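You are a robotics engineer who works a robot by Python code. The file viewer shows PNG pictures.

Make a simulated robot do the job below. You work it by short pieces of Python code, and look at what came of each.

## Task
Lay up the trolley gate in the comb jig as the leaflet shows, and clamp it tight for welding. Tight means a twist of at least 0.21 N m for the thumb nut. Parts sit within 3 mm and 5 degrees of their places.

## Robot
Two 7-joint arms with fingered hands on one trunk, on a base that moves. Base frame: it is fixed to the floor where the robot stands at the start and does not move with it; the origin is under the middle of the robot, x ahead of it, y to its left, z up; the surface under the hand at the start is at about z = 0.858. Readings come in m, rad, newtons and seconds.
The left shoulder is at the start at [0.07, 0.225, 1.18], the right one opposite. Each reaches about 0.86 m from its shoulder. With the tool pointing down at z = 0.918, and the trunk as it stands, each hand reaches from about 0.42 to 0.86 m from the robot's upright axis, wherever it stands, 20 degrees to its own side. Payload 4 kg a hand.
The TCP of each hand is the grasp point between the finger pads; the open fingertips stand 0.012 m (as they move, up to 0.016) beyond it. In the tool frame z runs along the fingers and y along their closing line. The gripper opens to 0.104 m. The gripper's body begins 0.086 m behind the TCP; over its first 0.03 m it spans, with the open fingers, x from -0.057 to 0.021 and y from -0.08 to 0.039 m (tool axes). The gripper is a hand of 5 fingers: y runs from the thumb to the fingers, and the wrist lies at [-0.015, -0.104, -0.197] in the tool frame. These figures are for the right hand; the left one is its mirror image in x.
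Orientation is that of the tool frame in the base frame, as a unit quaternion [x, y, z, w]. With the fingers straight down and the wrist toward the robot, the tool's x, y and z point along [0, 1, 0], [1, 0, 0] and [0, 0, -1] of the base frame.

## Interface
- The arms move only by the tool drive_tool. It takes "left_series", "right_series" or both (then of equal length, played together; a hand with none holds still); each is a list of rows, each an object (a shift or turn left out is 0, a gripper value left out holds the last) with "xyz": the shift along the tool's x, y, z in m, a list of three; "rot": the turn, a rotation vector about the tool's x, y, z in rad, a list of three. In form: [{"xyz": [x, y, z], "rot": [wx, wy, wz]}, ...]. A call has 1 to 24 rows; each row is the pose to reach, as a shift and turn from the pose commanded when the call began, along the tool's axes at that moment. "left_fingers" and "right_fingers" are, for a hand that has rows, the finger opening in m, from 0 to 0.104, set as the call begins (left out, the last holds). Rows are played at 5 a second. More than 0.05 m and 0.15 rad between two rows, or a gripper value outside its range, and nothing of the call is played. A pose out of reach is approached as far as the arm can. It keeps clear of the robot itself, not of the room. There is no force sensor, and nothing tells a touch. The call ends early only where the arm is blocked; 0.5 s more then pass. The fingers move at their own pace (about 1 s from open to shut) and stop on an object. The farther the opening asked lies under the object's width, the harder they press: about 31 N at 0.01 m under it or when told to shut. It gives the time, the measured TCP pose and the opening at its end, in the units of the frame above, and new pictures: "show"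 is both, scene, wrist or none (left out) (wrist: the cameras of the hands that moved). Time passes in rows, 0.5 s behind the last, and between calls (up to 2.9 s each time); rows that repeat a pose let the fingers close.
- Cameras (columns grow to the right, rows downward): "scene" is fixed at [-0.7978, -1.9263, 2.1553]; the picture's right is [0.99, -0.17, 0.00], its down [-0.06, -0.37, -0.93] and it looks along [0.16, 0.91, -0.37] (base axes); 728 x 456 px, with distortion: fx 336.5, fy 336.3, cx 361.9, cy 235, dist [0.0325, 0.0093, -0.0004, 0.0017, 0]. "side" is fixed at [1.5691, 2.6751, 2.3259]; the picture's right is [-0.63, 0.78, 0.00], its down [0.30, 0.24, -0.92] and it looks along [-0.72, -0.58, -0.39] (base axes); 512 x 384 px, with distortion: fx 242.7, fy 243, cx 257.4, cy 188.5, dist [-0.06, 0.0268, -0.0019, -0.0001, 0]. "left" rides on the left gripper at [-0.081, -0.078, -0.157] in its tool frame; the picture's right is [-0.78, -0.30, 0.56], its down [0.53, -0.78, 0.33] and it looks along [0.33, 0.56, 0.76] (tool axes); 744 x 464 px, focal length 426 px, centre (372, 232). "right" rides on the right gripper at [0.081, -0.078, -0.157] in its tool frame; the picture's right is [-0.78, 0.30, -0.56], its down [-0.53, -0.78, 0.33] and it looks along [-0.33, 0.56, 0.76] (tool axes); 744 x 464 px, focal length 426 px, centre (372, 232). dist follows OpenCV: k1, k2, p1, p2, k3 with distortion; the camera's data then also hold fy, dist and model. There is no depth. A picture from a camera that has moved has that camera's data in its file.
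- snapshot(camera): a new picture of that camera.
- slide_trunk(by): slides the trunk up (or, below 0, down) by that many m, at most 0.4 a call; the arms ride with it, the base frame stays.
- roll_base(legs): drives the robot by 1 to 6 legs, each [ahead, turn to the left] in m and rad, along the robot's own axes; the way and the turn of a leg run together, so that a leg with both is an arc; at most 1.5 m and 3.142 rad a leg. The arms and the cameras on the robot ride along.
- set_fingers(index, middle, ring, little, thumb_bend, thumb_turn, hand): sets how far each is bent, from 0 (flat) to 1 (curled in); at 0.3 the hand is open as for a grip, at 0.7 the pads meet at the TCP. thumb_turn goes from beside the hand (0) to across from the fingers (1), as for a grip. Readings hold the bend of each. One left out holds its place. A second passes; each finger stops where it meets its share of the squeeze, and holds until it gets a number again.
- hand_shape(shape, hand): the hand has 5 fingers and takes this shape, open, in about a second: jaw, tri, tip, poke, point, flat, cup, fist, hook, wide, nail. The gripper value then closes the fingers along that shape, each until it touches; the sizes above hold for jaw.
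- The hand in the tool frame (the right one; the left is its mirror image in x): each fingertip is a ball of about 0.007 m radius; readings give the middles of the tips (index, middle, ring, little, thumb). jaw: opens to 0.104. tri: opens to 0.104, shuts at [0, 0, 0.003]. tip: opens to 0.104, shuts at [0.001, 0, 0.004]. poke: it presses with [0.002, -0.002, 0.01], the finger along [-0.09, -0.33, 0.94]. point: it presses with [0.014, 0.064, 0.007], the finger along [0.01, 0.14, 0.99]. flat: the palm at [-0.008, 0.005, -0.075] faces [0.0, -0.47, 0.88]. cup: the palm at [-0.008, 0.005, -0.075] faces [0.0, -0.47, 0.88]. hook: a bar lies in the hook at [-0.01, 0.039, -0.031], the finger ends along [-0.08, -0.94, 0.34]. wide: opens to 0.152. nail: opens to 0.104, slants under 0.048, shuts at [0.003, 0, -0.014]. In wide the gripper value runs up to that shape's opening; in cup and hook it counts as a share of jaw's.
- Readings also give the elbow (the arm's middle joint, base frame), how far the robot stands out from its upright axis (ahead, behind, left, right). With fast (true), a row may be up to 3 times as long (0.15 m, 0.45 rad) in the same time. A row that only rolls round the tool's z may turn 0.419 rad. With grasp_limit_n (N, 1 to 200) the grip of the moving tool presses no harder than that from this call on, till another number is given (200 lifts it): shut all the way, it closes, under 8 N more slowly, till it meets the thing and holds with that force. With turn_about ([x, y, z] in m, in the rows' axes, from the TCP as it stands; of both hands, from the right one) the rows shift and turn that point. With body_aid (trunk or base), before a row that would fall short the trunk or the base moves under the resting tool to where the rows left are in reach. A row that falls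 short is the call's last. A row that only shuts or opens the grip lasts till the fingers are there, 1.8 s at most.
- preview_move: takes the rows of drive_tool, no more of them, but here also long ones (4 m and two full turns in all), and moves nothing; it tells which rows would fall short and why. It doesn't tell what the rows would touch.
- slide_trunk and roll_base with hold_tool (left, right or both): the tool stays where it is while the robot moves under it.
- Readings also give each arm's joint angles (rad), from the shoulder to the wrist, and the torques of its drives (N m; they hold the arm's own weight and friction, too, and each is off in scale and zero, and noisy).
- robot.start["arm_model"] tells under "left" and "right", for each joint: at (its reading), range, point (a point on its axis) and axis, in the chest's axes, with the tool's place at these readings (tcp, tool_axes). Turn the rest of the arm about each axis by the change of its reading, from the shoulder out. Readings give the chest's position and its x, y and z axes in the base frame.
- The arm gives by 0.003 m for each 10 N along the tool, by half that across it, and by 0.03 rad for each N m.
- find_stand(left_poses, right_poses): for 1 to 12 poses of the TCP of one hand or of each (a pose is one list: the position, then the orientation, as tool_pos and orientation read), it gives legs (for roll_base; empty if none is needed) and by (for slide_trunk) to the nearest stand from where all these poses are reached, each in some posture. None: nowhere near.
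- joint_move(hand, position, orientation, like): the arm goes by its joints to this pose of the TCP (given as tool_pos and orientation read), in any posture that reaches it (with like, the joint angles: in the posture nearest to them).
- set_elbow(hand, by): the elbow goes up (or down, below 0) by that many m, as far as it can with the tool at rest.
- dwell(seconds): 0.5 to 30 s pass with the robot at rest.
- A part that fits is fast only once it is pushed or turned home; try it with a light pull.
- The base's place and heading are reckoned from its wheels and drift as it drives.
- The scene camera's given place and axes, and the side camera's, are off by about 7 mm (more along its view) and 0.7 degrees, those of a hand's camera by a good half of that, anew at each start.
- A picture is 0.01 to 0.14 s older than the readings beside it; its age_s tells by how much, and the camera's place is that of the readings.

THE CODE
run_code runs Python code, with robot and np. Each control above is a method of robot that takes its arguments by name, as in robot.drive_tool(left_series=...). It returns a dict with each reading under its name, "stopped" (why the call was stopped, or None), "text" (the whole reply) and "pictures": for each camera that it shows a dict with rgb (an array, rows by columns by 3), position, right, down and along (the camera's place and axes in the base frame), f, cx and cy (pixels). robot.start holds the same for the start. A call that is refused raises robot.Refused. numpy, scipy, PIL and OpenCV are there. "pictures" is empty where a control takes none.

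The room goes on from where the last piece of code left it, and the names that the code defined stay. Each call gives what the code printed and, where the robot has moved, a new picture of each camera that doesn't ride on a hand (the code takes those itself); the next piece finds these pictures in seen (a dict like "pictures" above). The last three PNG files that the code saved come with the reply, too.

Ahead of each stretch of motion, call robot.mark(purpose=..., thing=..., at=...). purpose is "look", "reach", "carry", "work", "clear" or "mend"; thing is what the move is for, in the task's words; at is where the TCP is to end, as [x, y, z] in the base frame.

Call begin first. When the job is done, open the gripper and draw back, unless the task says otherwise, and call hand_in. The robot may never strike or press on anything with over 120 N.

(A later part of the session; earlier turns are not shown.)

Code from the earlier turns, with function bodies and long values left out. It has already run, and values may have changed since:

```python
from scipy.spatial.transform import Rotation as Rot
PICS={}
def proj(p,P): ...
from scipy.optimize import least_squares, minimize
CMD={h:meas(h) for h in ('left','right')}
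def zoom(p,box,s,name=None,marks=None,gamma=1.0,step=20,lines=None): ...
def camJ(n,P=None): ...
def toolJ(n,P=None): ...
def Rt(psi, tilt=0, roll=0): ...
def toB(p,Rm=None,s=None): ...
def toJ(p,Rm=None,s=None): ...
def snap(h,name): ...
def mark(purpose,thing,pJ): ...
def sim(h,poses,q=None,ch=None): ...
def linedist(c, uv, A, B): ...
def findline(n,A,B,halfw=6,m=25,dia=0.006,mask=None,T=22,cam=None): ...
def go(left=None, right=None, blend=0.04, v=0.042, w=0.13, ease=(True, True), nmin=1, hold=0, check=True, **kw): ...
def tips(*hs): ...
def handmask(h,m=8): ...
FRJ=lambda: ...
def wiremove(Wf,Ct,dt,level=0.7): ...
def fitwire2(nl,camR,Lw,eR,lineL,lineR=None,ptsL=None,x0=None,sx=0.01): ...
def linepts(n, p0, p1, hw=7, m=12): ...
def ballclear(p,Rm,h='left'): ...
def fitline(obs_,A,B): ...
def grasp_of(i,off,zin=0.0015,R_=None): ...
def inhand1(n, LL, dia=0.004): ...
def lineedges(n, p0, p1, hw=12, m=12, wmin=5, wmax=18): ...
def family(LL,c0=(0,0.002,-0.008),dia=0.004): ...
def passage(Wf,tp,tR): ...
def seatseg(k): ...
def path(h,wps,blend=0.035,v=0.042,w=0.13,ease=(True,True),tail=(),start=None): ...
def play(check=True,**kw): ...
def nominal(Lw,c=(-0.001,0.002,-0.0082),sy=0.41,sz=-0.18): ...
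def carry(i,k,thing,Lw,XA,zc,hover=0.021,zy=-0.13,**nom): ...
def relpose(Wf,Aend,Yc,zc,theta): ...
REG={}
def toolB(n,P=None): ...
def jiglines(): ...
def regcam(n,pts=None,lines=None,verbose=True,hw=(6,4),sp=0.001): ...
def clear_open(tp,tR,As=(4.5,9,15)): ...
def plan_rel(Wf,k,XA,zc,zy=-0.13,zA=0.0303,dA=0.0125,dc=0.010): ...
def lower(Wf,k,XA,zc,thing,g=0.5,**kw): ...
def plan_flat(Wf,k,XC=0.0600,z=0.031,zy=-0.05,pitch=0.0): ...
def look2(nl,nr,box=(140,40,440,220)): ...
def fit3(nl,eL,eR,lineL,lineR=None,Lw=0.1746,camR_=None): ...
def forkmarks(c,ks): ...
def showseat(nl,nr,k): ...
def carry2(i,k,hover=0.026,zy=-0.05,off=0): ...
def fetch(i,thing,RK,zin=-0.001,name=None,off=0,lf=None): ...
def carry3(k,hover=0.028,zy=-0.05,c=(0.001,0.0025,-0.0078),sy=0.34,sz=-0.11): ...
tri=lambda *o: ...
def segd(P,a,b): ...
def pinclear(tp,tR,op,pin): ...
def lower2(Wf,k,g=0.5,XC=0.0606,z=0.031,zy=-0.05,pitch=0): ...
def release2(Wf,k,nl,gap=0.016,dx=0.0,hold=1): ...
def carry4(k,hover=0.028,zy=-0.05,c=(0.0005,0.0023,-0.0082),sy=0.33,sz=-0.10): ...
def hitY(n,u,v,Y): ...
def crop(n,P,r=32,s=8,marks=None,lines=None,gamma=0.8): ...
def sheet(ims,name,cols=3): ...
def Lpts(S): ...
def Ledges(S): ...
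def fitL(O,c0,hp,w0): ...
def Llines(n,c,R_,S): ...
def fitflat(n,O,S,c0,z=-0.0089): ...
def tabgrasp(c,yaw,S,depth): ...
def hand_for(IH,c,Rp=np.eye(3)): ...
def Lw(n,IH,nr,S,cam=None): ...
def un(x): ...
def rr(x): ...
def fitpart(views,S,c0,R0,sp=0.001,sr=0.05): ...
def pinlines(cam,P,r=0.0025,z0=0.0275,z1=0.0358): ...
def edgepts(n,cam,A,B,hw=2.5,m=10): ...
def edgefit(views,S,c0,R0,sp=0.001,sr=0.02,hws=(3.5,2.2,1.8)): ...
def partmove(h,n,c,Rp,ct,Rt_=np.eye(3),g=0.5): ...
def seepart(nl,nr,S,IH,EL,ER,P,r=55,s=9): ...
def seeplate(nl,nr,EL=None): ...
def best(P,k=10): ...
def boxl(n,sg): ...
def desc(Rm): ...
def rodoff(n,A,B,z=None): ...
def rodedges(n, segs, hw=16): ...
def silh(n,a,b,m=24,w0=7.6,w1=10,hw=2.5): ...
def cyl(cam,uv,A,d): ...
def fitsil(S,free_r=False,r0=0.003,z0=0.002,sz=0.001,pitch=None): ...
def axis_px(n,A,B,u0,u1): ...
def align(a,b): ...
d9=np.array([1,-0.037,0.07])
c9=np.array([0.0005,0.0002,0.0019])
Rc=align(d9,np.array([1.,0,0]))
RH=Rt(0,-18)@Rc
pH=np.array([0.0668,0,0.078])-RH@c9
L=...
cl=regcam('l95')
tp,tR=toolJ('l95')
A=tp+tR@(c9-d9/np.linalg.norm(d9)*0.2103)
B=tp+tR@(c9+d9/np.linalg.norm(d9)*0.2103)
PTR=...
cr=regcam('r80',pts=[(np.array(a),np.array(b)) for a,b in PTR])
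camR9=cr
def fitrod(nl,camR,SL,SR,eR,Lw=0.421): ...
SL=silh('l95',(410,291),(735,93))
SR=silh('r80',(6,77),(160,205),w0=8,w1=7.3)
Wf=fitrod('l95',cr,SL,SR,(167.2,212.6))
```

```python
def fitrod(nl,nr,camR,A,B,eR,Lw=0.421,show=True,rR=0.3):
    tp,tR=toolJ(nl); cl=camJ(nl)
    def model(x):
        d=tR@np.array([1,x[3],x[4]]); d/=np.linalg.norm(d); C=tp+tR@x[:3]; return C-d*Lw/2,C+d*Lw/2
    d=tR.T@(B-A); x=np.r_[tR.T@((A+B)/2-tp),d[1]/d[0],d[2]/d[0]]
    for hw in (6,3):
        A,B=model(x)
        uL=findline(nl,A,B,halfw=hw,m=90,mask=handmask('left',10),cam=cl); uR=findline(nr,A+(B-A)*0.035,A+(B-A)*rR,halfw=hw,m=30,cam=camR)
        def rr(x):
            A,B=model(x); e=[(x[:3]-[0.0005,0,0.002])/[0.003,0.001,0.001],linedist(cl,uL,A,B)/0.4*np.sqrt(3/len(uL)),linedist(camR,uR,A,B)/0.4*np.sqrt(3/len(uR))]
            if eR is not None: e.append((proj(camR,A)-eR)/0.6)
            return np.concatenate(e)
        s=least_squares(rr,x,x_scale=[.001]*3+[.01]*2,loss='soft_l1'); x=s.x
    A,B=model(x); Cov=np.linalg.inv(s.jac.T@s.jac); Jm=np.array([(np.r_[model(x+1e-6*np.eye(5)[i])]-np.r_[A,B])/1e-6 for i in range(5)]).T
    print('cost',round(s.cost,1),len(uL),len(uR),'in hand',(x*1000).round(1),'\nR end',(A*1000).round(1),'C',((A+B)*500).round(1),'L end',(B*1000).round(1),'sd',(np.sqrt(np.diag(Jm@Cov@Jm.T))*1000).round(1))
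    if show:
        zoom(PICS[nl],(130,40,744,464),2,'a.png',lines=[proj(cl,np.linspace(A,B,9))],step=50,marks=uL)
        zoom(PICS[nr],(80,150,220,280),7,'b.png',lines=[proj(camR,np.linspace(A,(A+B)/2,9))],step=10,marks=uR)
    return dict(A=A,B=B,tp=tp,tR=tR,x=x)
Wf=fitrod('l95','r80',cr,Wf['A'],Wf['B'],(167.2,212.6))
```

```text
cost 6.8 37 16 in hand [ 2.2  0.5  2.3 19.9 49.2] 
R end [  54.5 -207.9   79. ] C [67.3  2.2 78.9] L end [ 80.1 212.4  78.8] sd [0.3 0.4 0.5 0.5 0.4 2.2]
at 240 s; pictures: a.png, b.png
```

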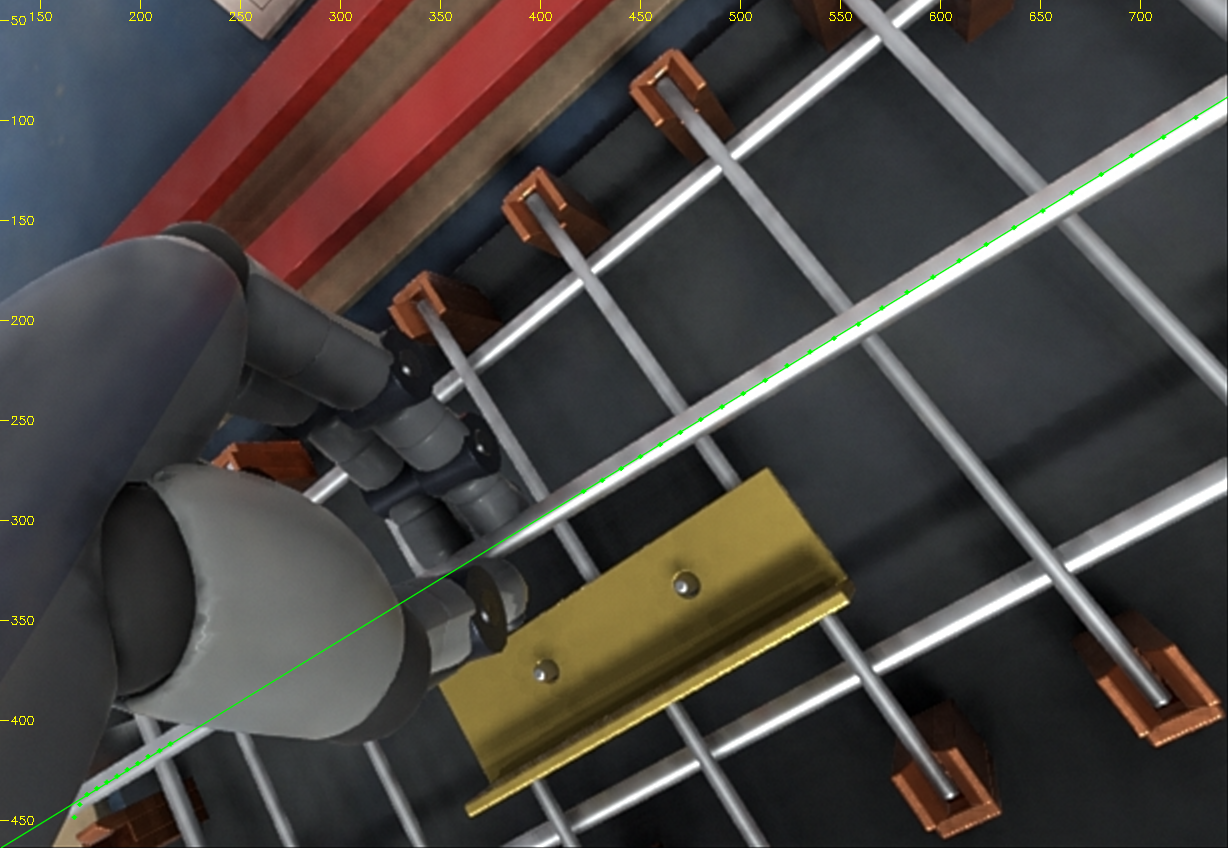

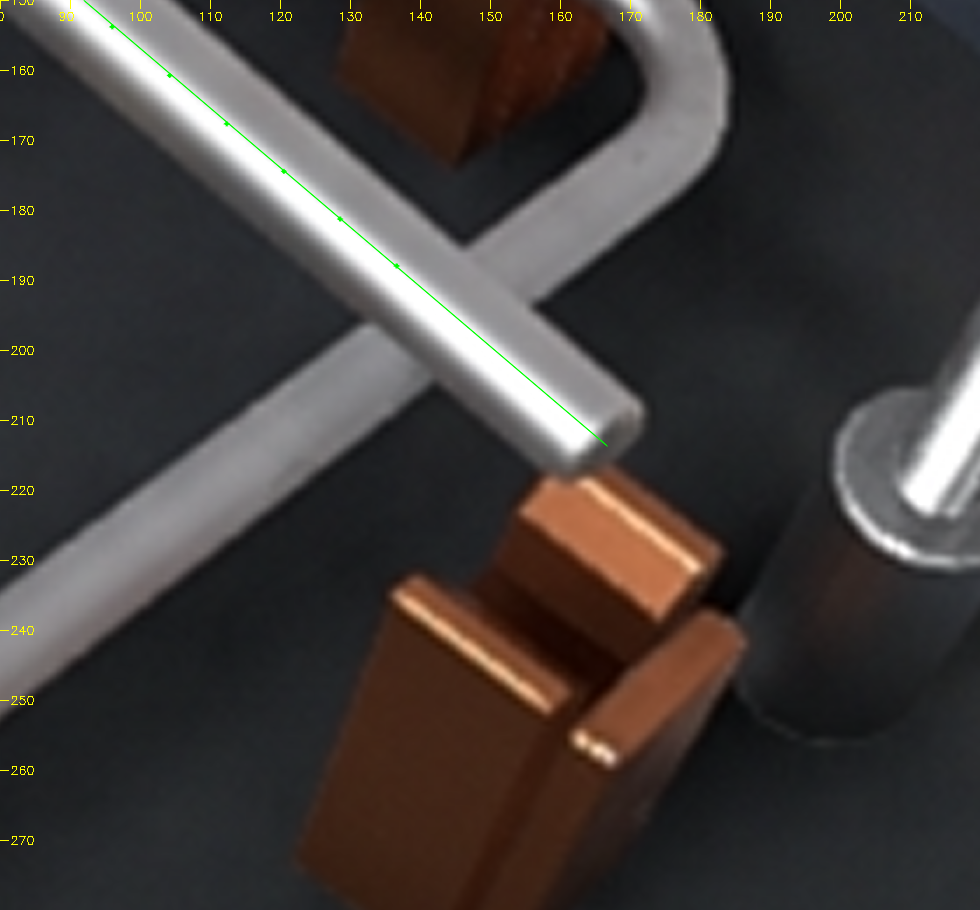

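```python
p,Rm=wiremove(Wf,np.array([0.0668,0.0005,0.051]),[0,1,0.006],level=1.0)
go(left=[(p,Rm)],v=0.008,w=0.018,nmin=4)
def seerod(nl,nr):
    snap('left',nl); snap('right',nr); regcam(nl,verbose=False); REG[nr]=REG['r80']
    tp,tR=toolJ(nl); x=Wf['x']; d=tR@np.array([1,x[3],x[4]]); d/=np.linalg.norm(d); C=tp+tR@x[:3]
    return fitrod(nl,nr,camR9,C-d*0.2105,C+d*0.2105,None)
W2=seerod('l96','r81'); tips('left')
```

```text
move [ -0.4  -1.7 -27.9] turn [ 0.0064 -0.0004  0.0608]
left t 241.8 pos [0.7041 0.0531 0.9191] err mm [-0.5 -0.9  0.7] rot err [0. 0. 0.] gap 0.0037 q [1.131, 0.042, -1.415, 1.093, 0.799, -1.365, 1.047] stopped None
cost 14.6 36 20 in hand [ 0.6  0.2  1.7 19.1 57.5] 
R end [  66.8 -212.8   50.3] C [65.9 -2.3 50.6] L end [ 65.1 208.2  50.8] sd [0.3 3.  0.7 0.6 3.  2.2]
left 0.0037 [[-8.2, 8.2, 2.5], [8.3, 7.8, 3.5], [0.8, -7.8, 3.1]] [0.7, 0.69, 1.0, 1.0, 0.69, 1.0]
at 242 s; pictures: scene, side, a.png, b.png
```

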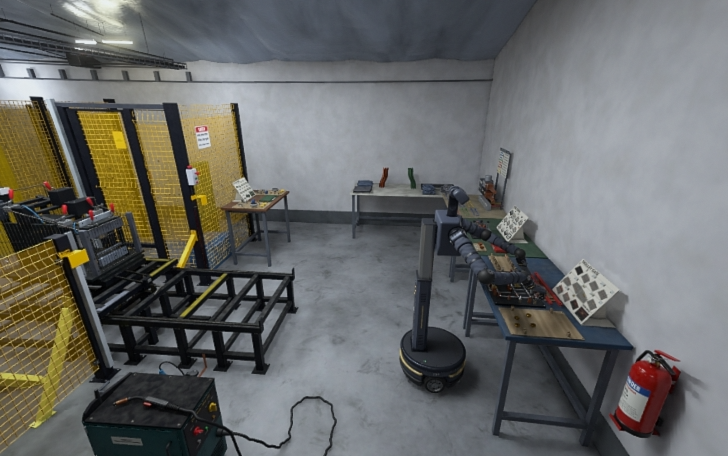

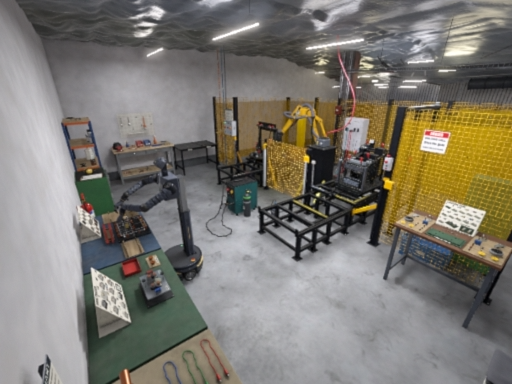

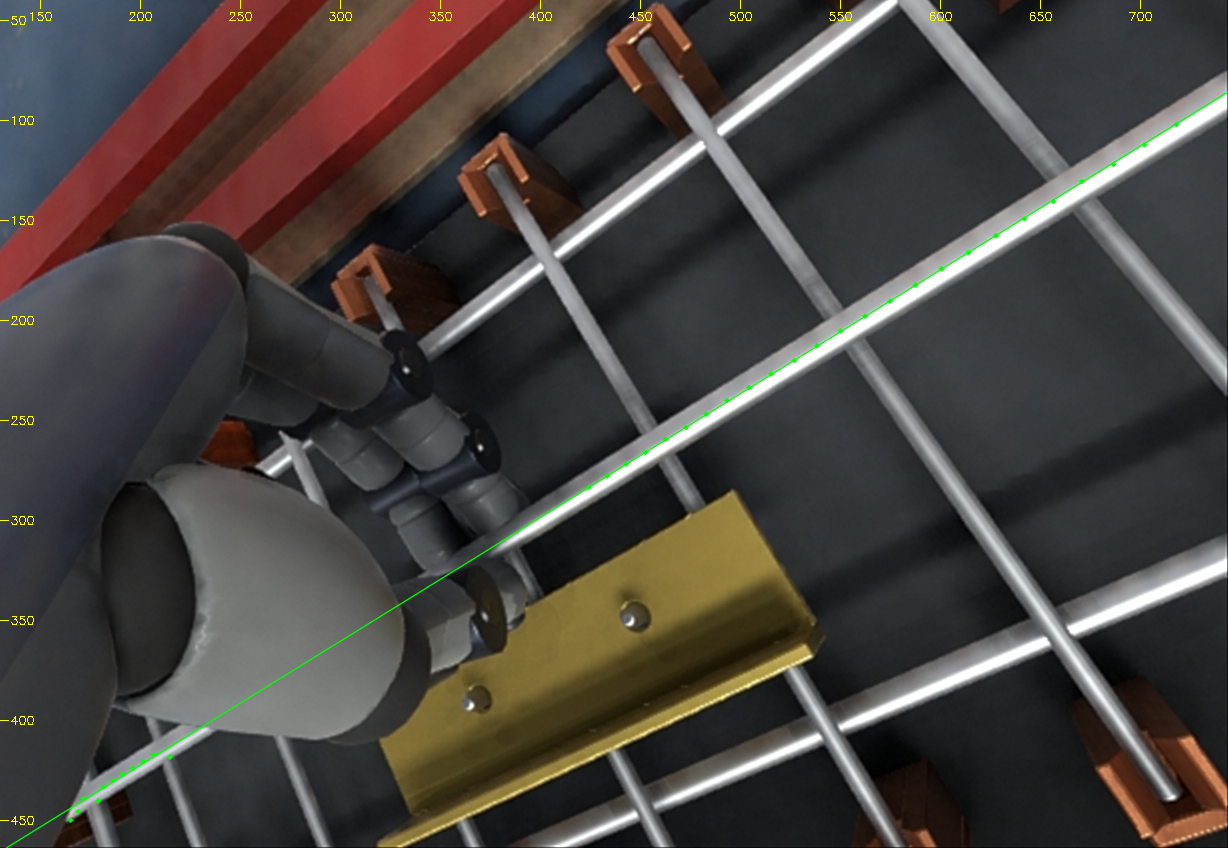

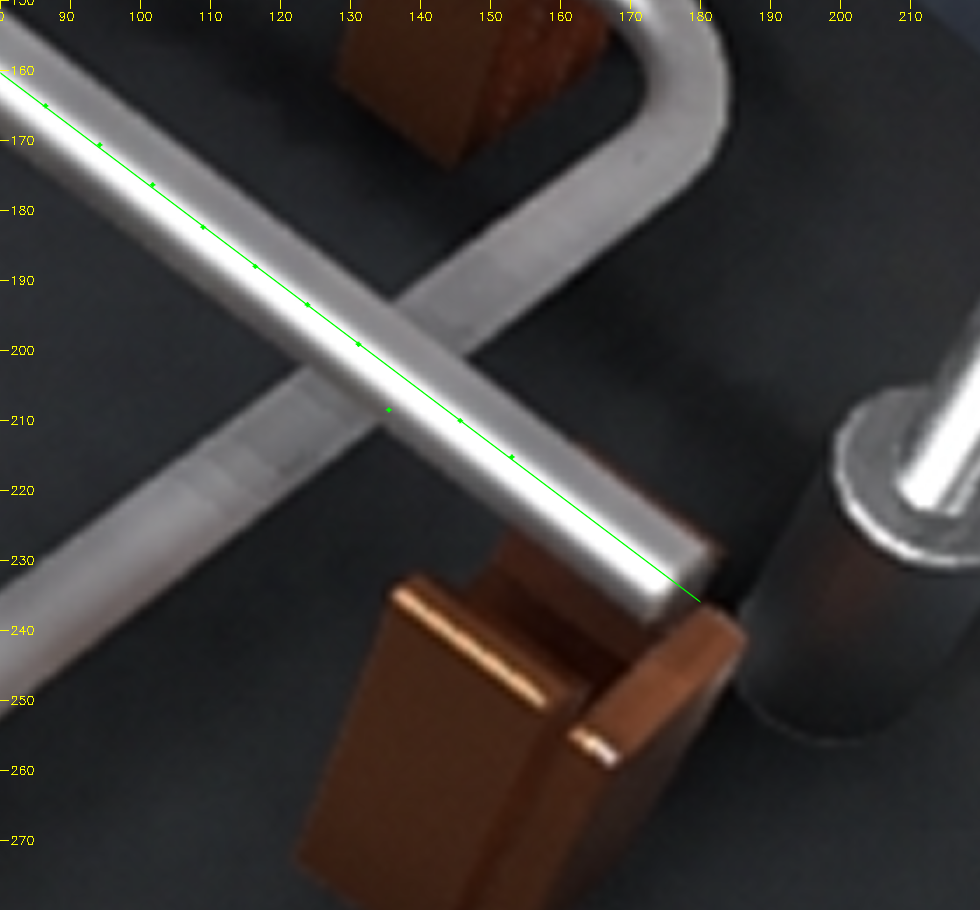

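```python
Wf=fitrod('l96','r81',camR9,W2['A'],W2['B'],(177.2,233.8),show=False)
a=np.linspace(0,2*np.pi,25); ring=Wf['A']+0.003*np.c_[np.cos(a),0*a,np.sin(a)]
zoom(PICS['r81'],(150,210,200,265),16,'b.png',lines=[proj(camR9,ring)],step=10,gamma=0.8)
print(toJ(*CMD['left'])[0],Wf['tp'])
```

```text
cost 12.7 37 19 in hand [ 2.   0.3  1.8 21.3 59.4] 
R end [  66.5 -211.4   50.7] C [66.  -0.9 50.5] L end [ 65.5 209.6  50.3] sd [0.3 0.3 0.6 0.5 0.3 2. ]
[ 0.0668 -0.0024  0.052 ] [ 0.0663 -0.003   0.0522]
at 242 s; pictures: b.png
```

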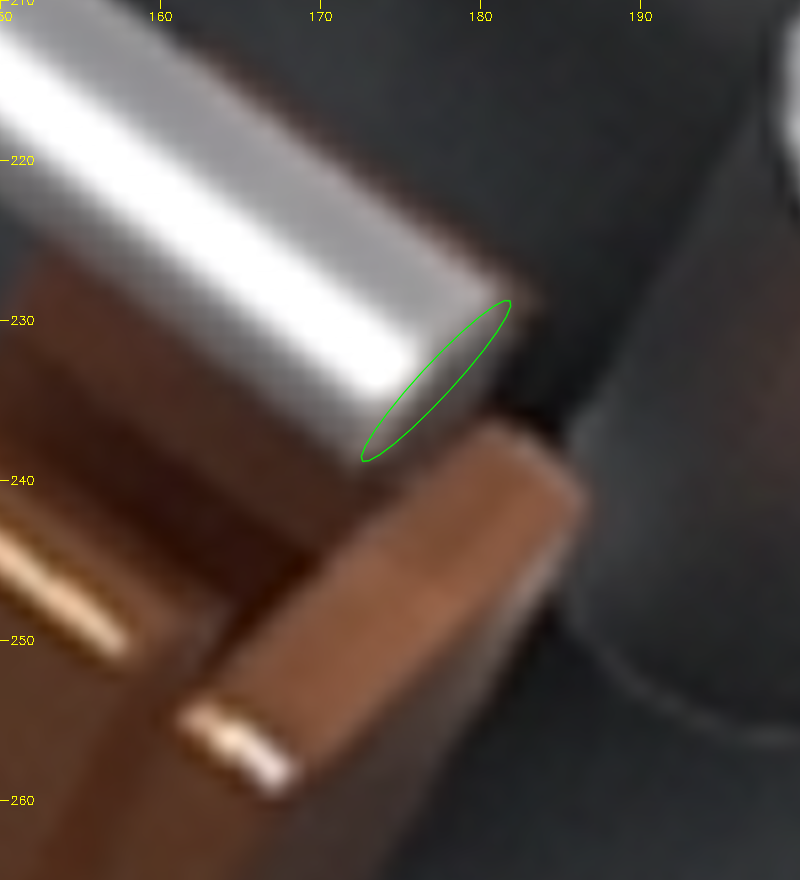

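```python
Wf['A'][1]-=0.0003; Wf['B'][1]-=0.0003
p,Rm=wiremove(Wf,np.array([0.0668,0.0002,0.0408]),[0,1,0.011],level=1.0)
p0,R0=toJ(*CMD['left'])
go(left=[(np.array([p[0],p[1],p0[2]-0.004]),Rm),(p,Rm)],v=0.003,w=0.01,blend=0.001,nmin=4)
W2=seerod('l97','r82'); tips('left')
zoom(PICS['r82'],(145,215,195,270),16,'c.png',step=10,gamma=0.8)
```

```text
move [ 0.8  1.4 -9.7] turn [ 0.0121  0.     -0.0026]
left t 243.3 pos [0.7069 0.0549 0.9067] err mm [ 1.2 -0.2 -2. ] rot err [-0.003 -0.     0.003] gap 0.0033 q [1.117, 0.031, -1.422, 1.061, 0.789, -1.347, 1.038] stopped None
cost 9.4 36 19 in hand [ 0.6  0.3  1.6 19.2 41.9] 
R end [  66.9 -210.8   34.1] C [67.2 -0.4 39.2] L end [ 67.6 210.   44.4] sd [0.3 3.  0.7 0.5 3.  2.4]
left 0.0033 [[-8.7, 8.7, 3.9], [8.3, 7.8, 3.5], [0.8, -7.8, 3.1]] [0.7, 0.69, 1.0, 1.0, 0.69, 1.0]
at 243 s; pictures: scene, side, a.png, b.png, c.png
```

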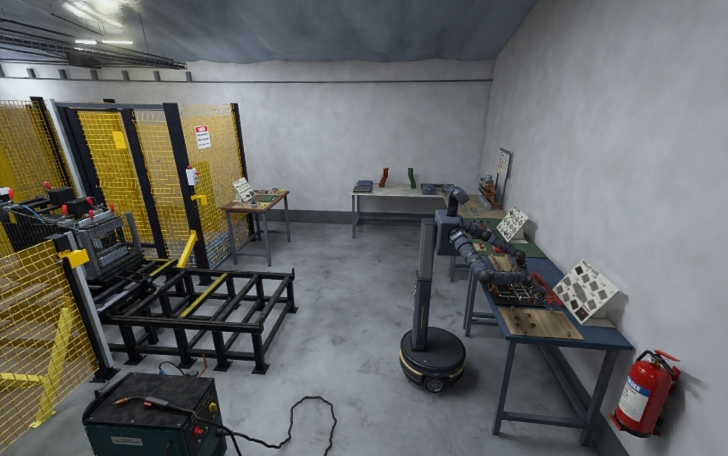

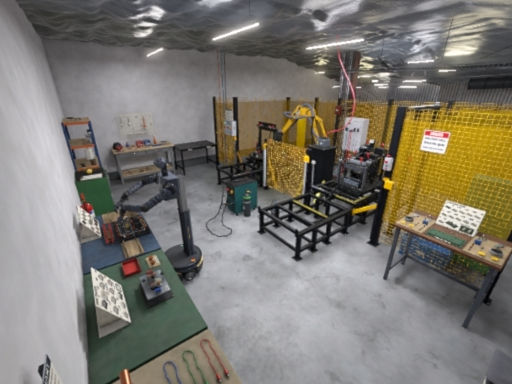

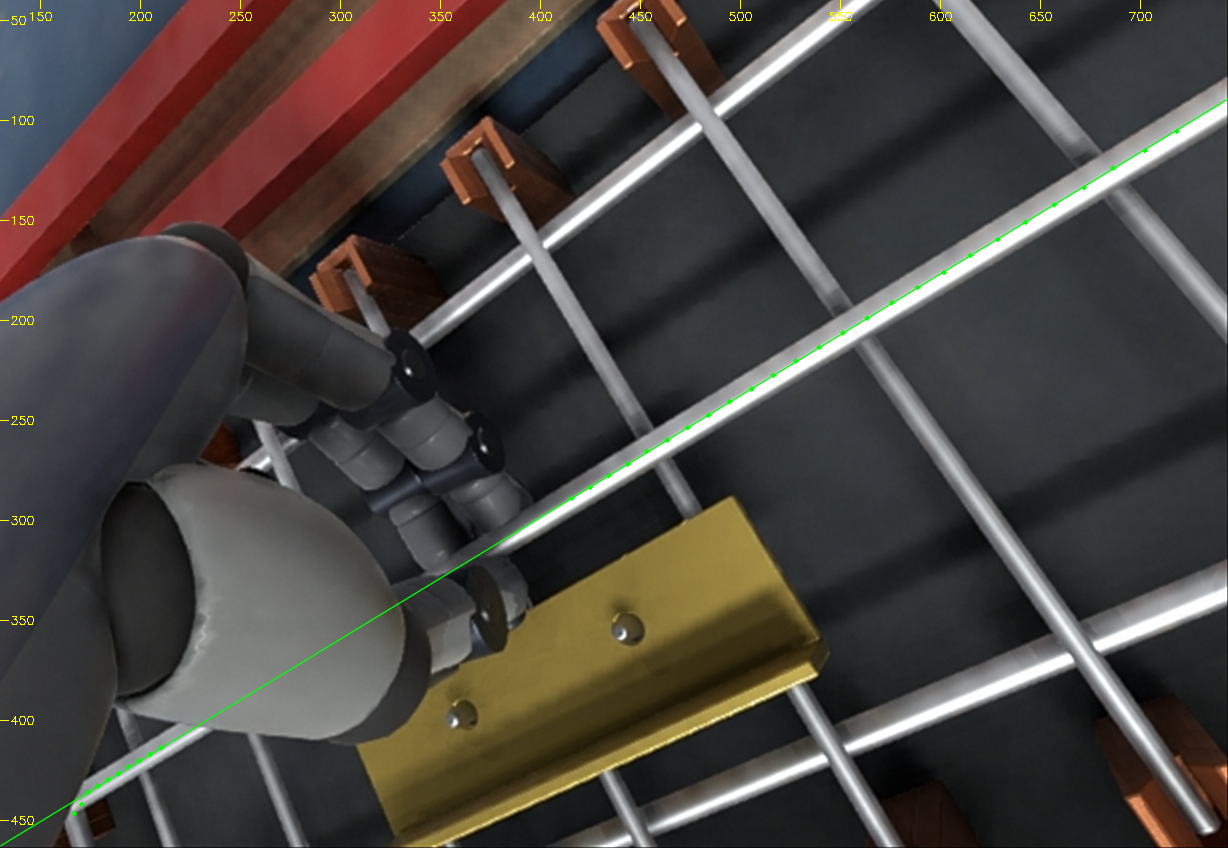

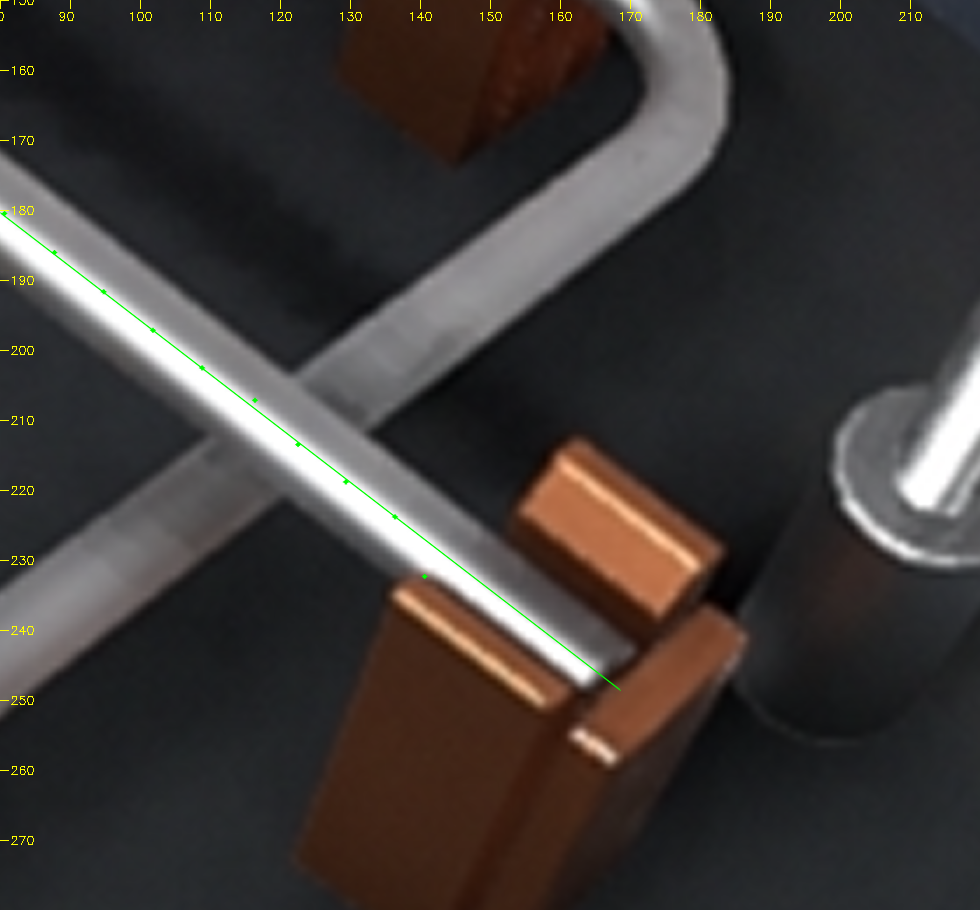

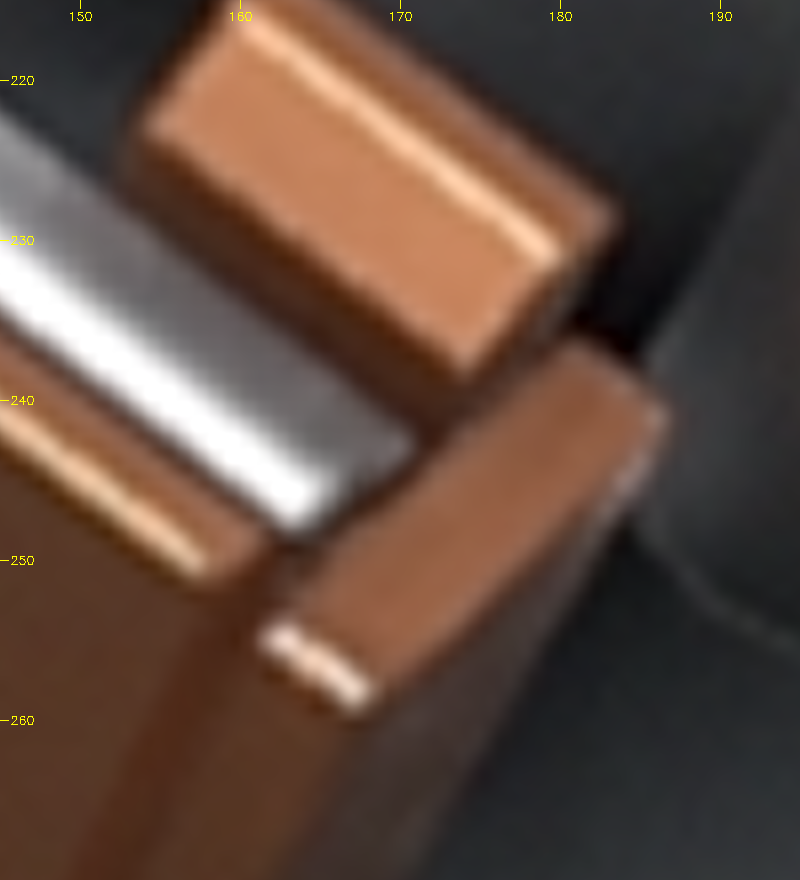

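```python
p0,R0=toJ(*CMD['left'])
Rx=lambda a: Rot.from_rotvec([a,0,0]).as_matrix()
d=np.array([-0.0002,-0.0012,0.0])
rows=[toB(p0+d*0.6,R0),toB(p0+d,R0),toB(p0+d,Rx(-0.006)@R0),toB(p0+d,Rx(-0.013)@R0),toB(p0+d,Rx(-0.018)@R0)]
play(left=rows)
Wf=W2; W2=seerod('l98','r83'); tips('left')
zoom(PICS['r83'],(145,215,195,270),16,'c.png',step=10,gamma=0.8)
```

```text
left t 244.4 pos [0.7059 0.0552 0.9089] err mm [0.7 1.2 0.2] rot err [ 0.004 -0.003  0.003] gap 0.0036 q [1.117, 0.035, -1.415, 1.066, 0.791, -1.342, 1.038] stopped None
cost 13.5 37 20 in hand [ 0.5  0.3  1.6 15.  22.1] 
R end [  67.  -212.1   33.7] C [67.6 -1.8 40.7] L end [ 68.2 208.6  47.7] sd [0.3 3.  0.7 0.5 3.  2.5]
left 0.0036 [[-9.4, 8.7, 2.9], [8.3, 7.8, 3.5], [0.3, -8.0, 3.2]] [0.7, 0.69, 1.0, 1.0, 0.69, 1.0]
at 244 s; pictures: scene, side, a.png, b.png, c.png
```

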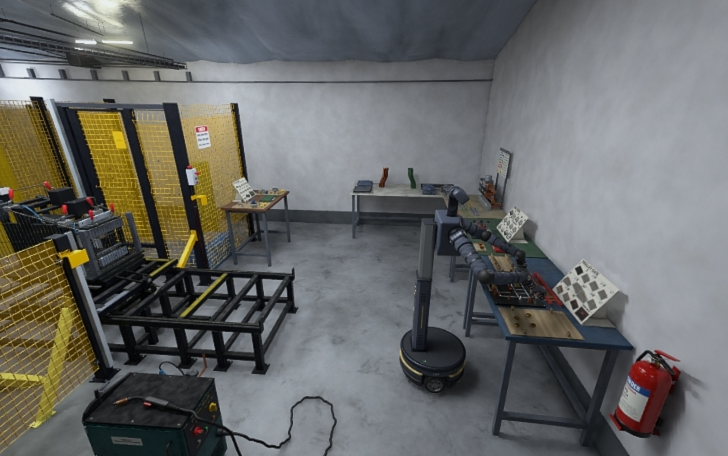

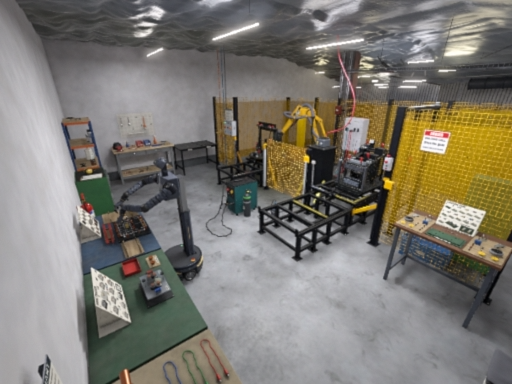

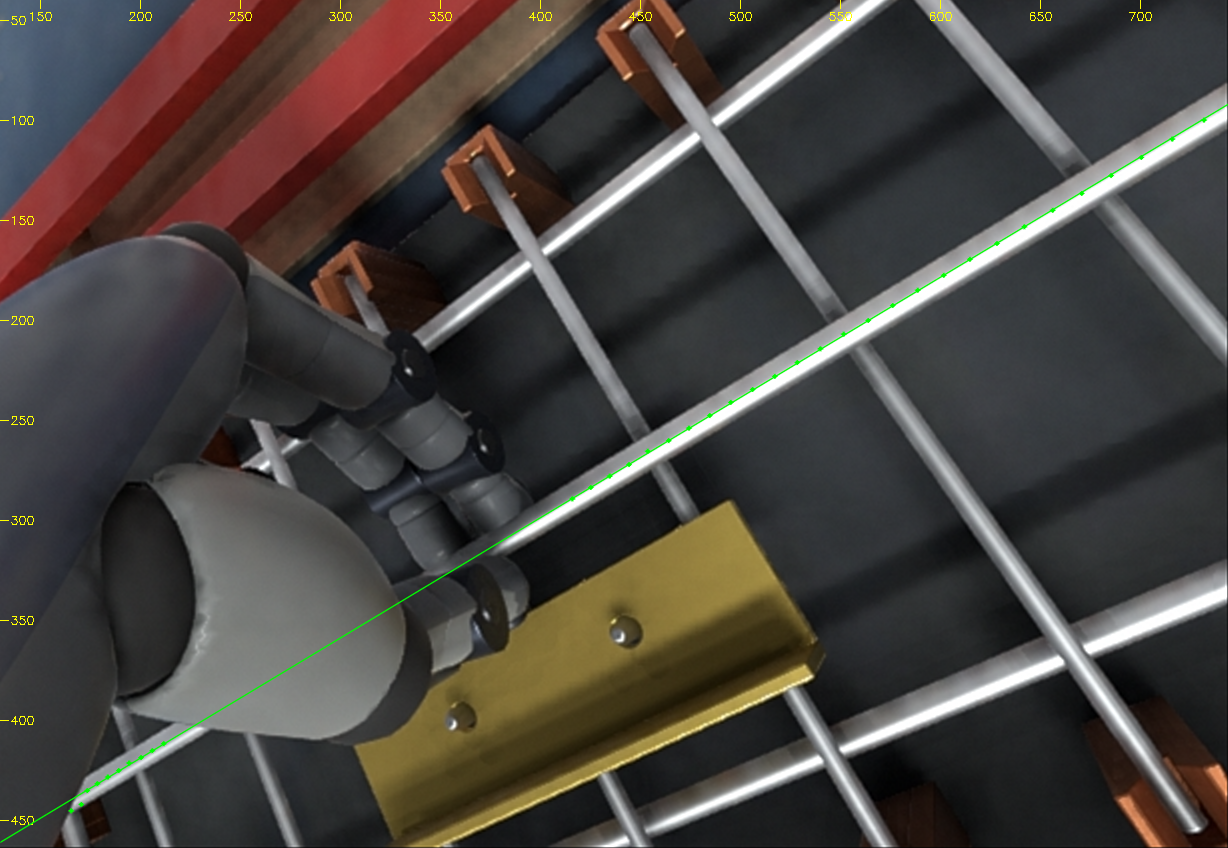

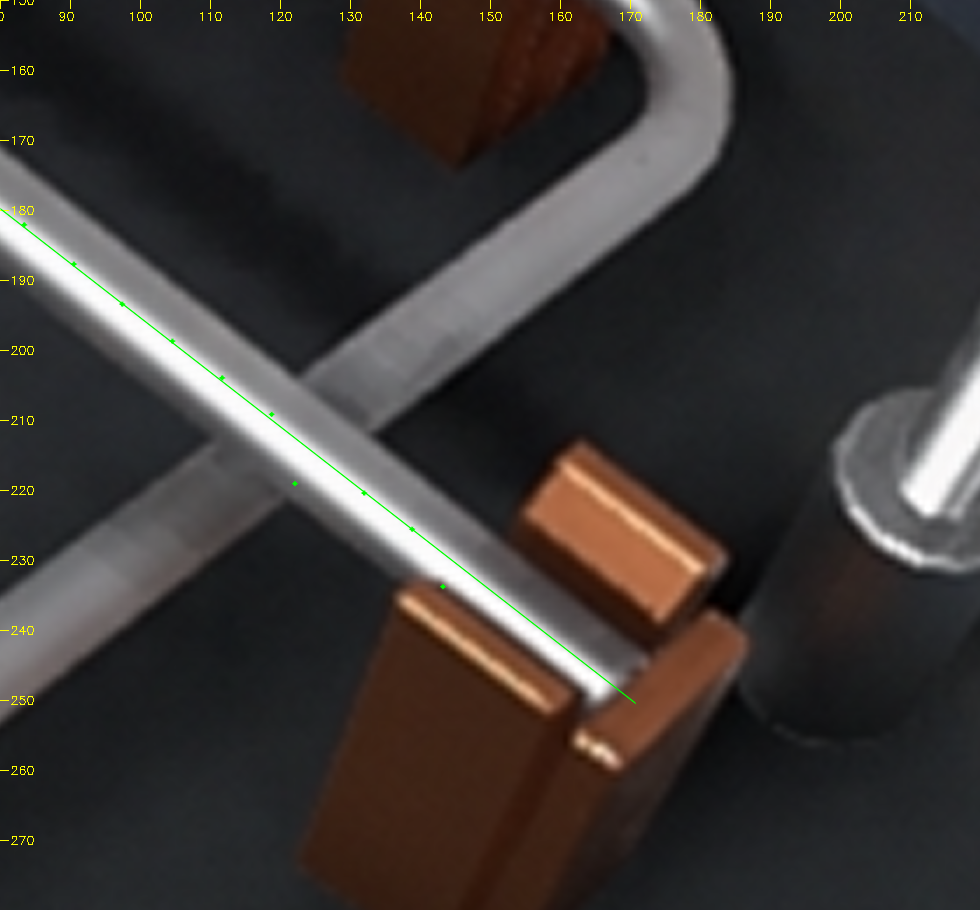

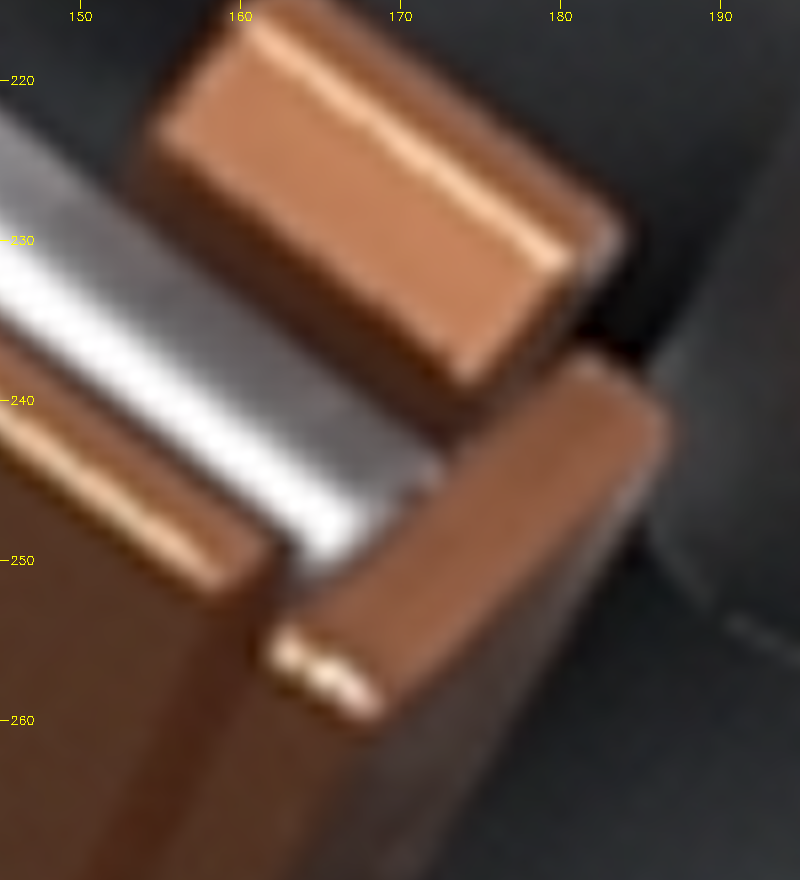

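```python
p0,R0=toJ(*CMD['left'])
mark('clear','top rod',p0+[0,0,0.05])
rows=[toB(p0+[0,0,0.0003],R0)]*3+[toB(p0+[0.0,0,z],R0) for z in (0.004,0.013,0.028,0.042,0.05)]
play(left=rows,lf=0.013)
snap('left','l99'); snap('right','r84'); cl=regcam('l99'); REG['r84']=REG['r80']
A=np.array([0.0668,-0.2105,0.0345]); B=np.array([0.0668,0.2105,0.0345])
zoom(PICS['l99'],(0,0,744,464),2,'a.png',lines=[proj(cl,np.linspace(A,B,9))],step=50)
zoom(PICS['r84'],(0,0,400,400),2.5,'b.png',lines=[proj(camR9,np.linspace(A,(A+B)/2,9))],step=50)
zoom(PICS['r84'],(145,215,195,270),12,'c.png',step=10,gamma=0.8)
```

```text
left t 247.0 pos [0.7051 0.0527 0.9583] err mm [-0.1 -1.3 -0.4] rot err [ 0.004 -0.005  0.001] gap 0.0125 q [1.189, 0.066, -1.391, 1.164, 0.843, -1.436, 1.056] stopped None
l99 corr [-0.5 -0.   0.6 -0.2  0.1 -0.2] lines [(12, -0.3), (15, 0.0), (10, 0.3), (24, 0.9), (15, -0.6)] pts []
at 247 s; pictures: scene, side, a.png, b.png, c.png
```

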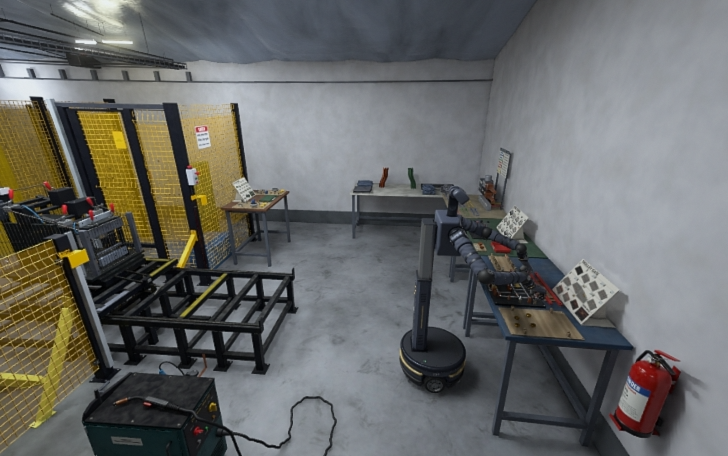

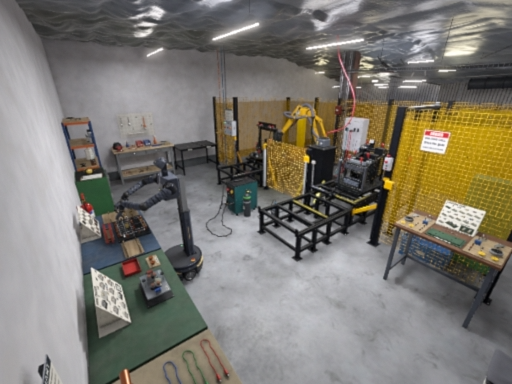

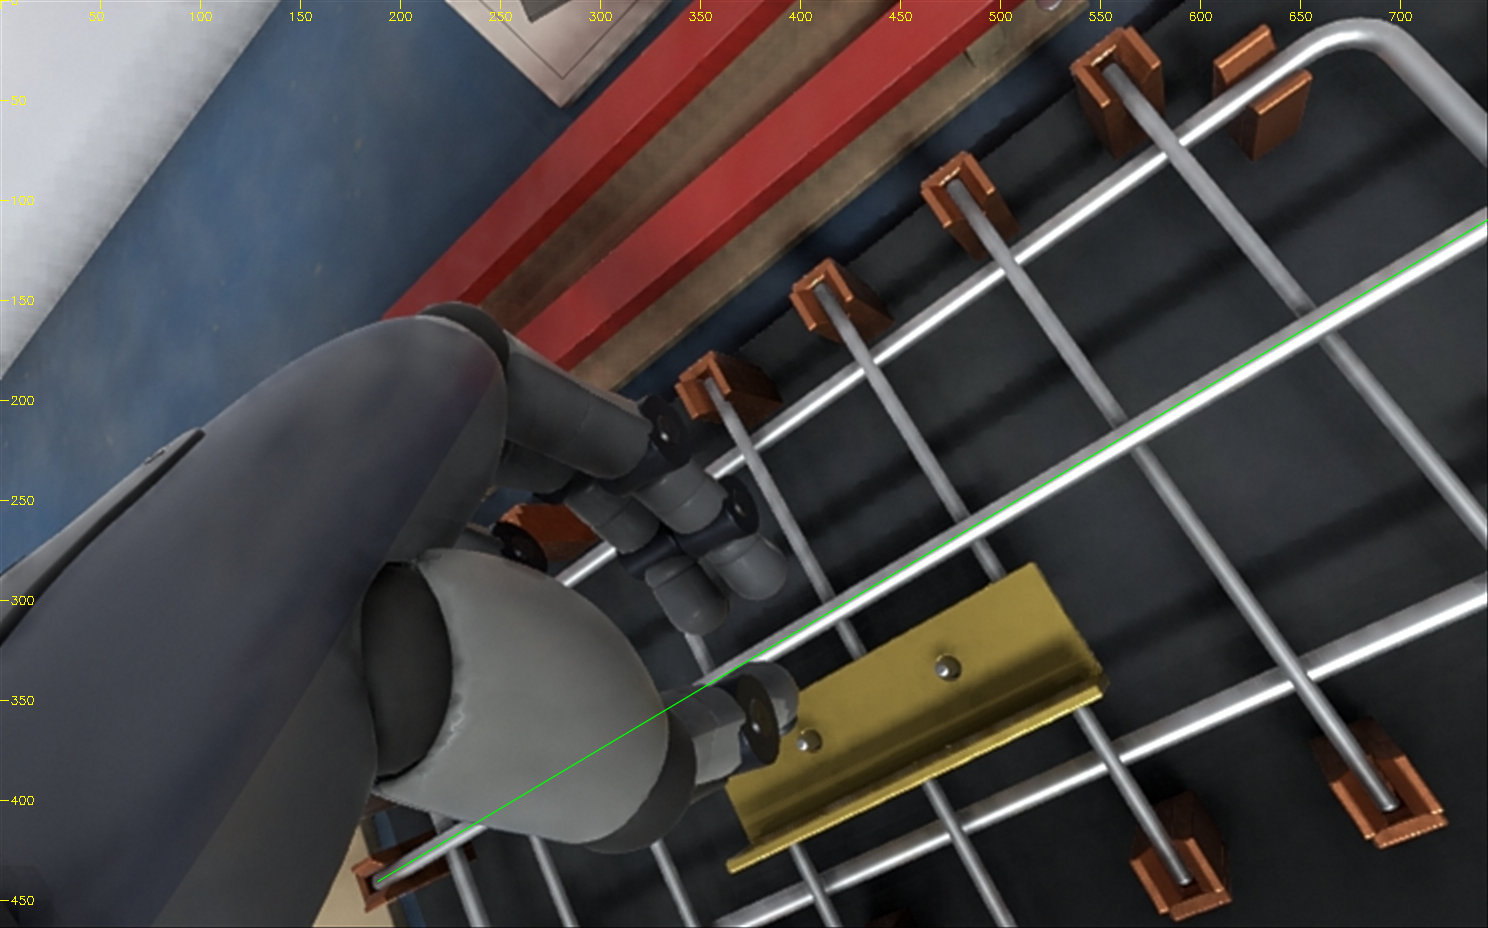

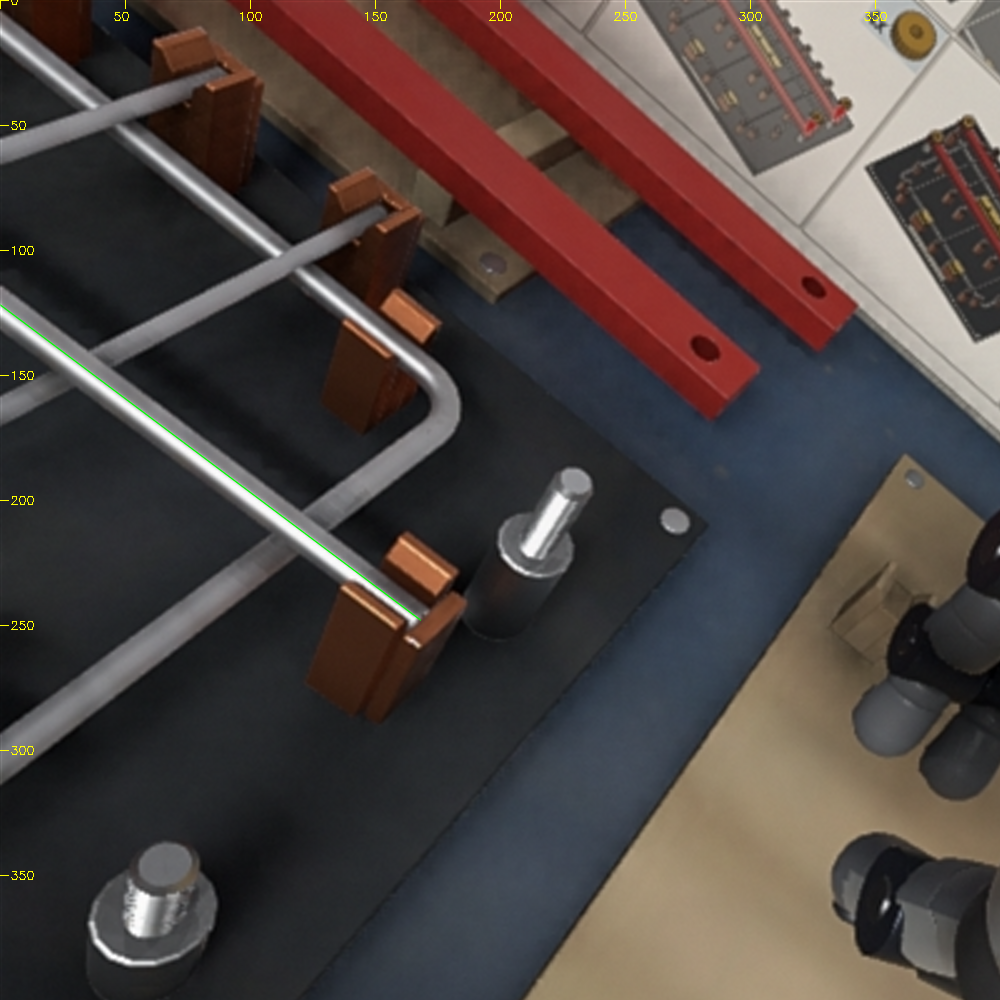

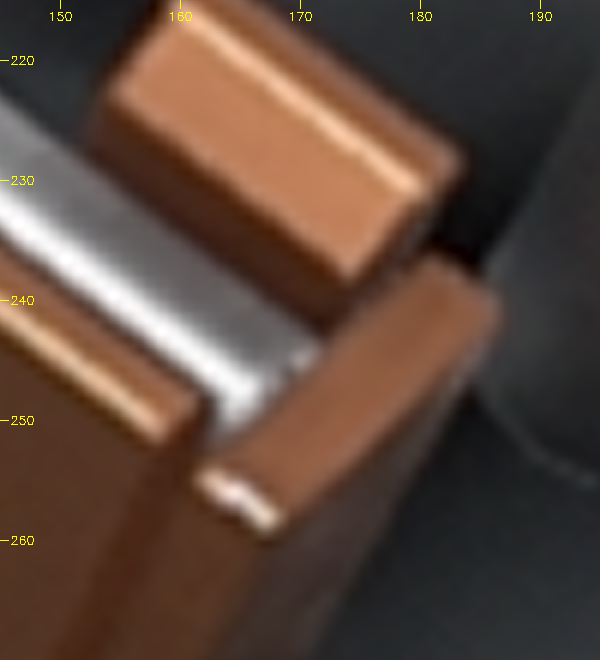

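```python
a=np.linspace(0,2*np.pi,25); ring=B+0.003*np.c_[np.cos(a),0*a,np.sin(a)]
stopL=np.array([[0.06,0.2115,0.038],[0.0736,0.2115,0.038],[0.0736,0.215,0.038],[0.06,0.215,0.038],[0.06,0.2115,0.038]])
zoom(PICS['l99'],(165,405,245,464),12,'a.png',step=10,gamma=0.8,lines=[proj(cl,ring),proj(cl,stopL)])
print(best(np.array([0.211,0.224,0.014]),12)); print(best(np.array([0.262,0.217,0.014]),12)); print(best(np.array([0.211,-0.206,0.014]),12)); print(best(np.array([0.262,-0.213,0.014]),12))
zoom(PICS['r84'],(255,95,355,175),10,'b.png',step=10,gamma=0.8)
zoom(PICS['l84'],(285,95,365,145),12,'c.png',step=10,gamma=0.8)
```

```text
[(0.387, 'l37', False), (0.387, 'l38', False), (0.406, 'l36', False), (0.407, 'l35', False), (0.407, 'l42', False), (0.457, 'r15', False), (0.571, 'r17', False), (0.58, 'r16', False), (0.617, 'r3', False), (0.668, 'l0', False), (0.727, 'r26', False), (0.728, 'r19', False)]
[(0.295, 'l13', False), (0.423, 'l38', False), (0.424, 'l37', False), (0.442, 'l35', False), (0.442, 'l36', False), (0.443, 'l42', False), (0.477, 'l19', False), (0.493, 'r15', False), (0.59, 'r17', False), (0.599, 'r16', False), (0.652, 'r3', False), (0.704, 'l0', False)]
[(0.223, 'r58', True), (0.227, 'r57', True), (0.336, 'r79', False), (0.336, 'r80', True), (0.336, 'r81', True), (0.336, 'r82', True), (0.336, 'r83', True), (0.336, 'r84', True), (0.357, 'l56', True), (0.369, 'l55', True), (0.389, 'r1', False), (0.425, 'l60', True)]
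[(0.375, 'r79', False), (0.375, 'r80', True), (0.375, 'r81', True), (0.375, 'r82', True), (0.375, 'r83', True), (0.375, 'r84', True), (0.396, 'l56', True), (0.402, 'l51', True), (0.407, 'r1', False), (0.408, 'l55', True), (0.46, 'l61', True), (0.461, 'l60', True)]
at 247 s; pictures: a.png, b.png, c.png
```

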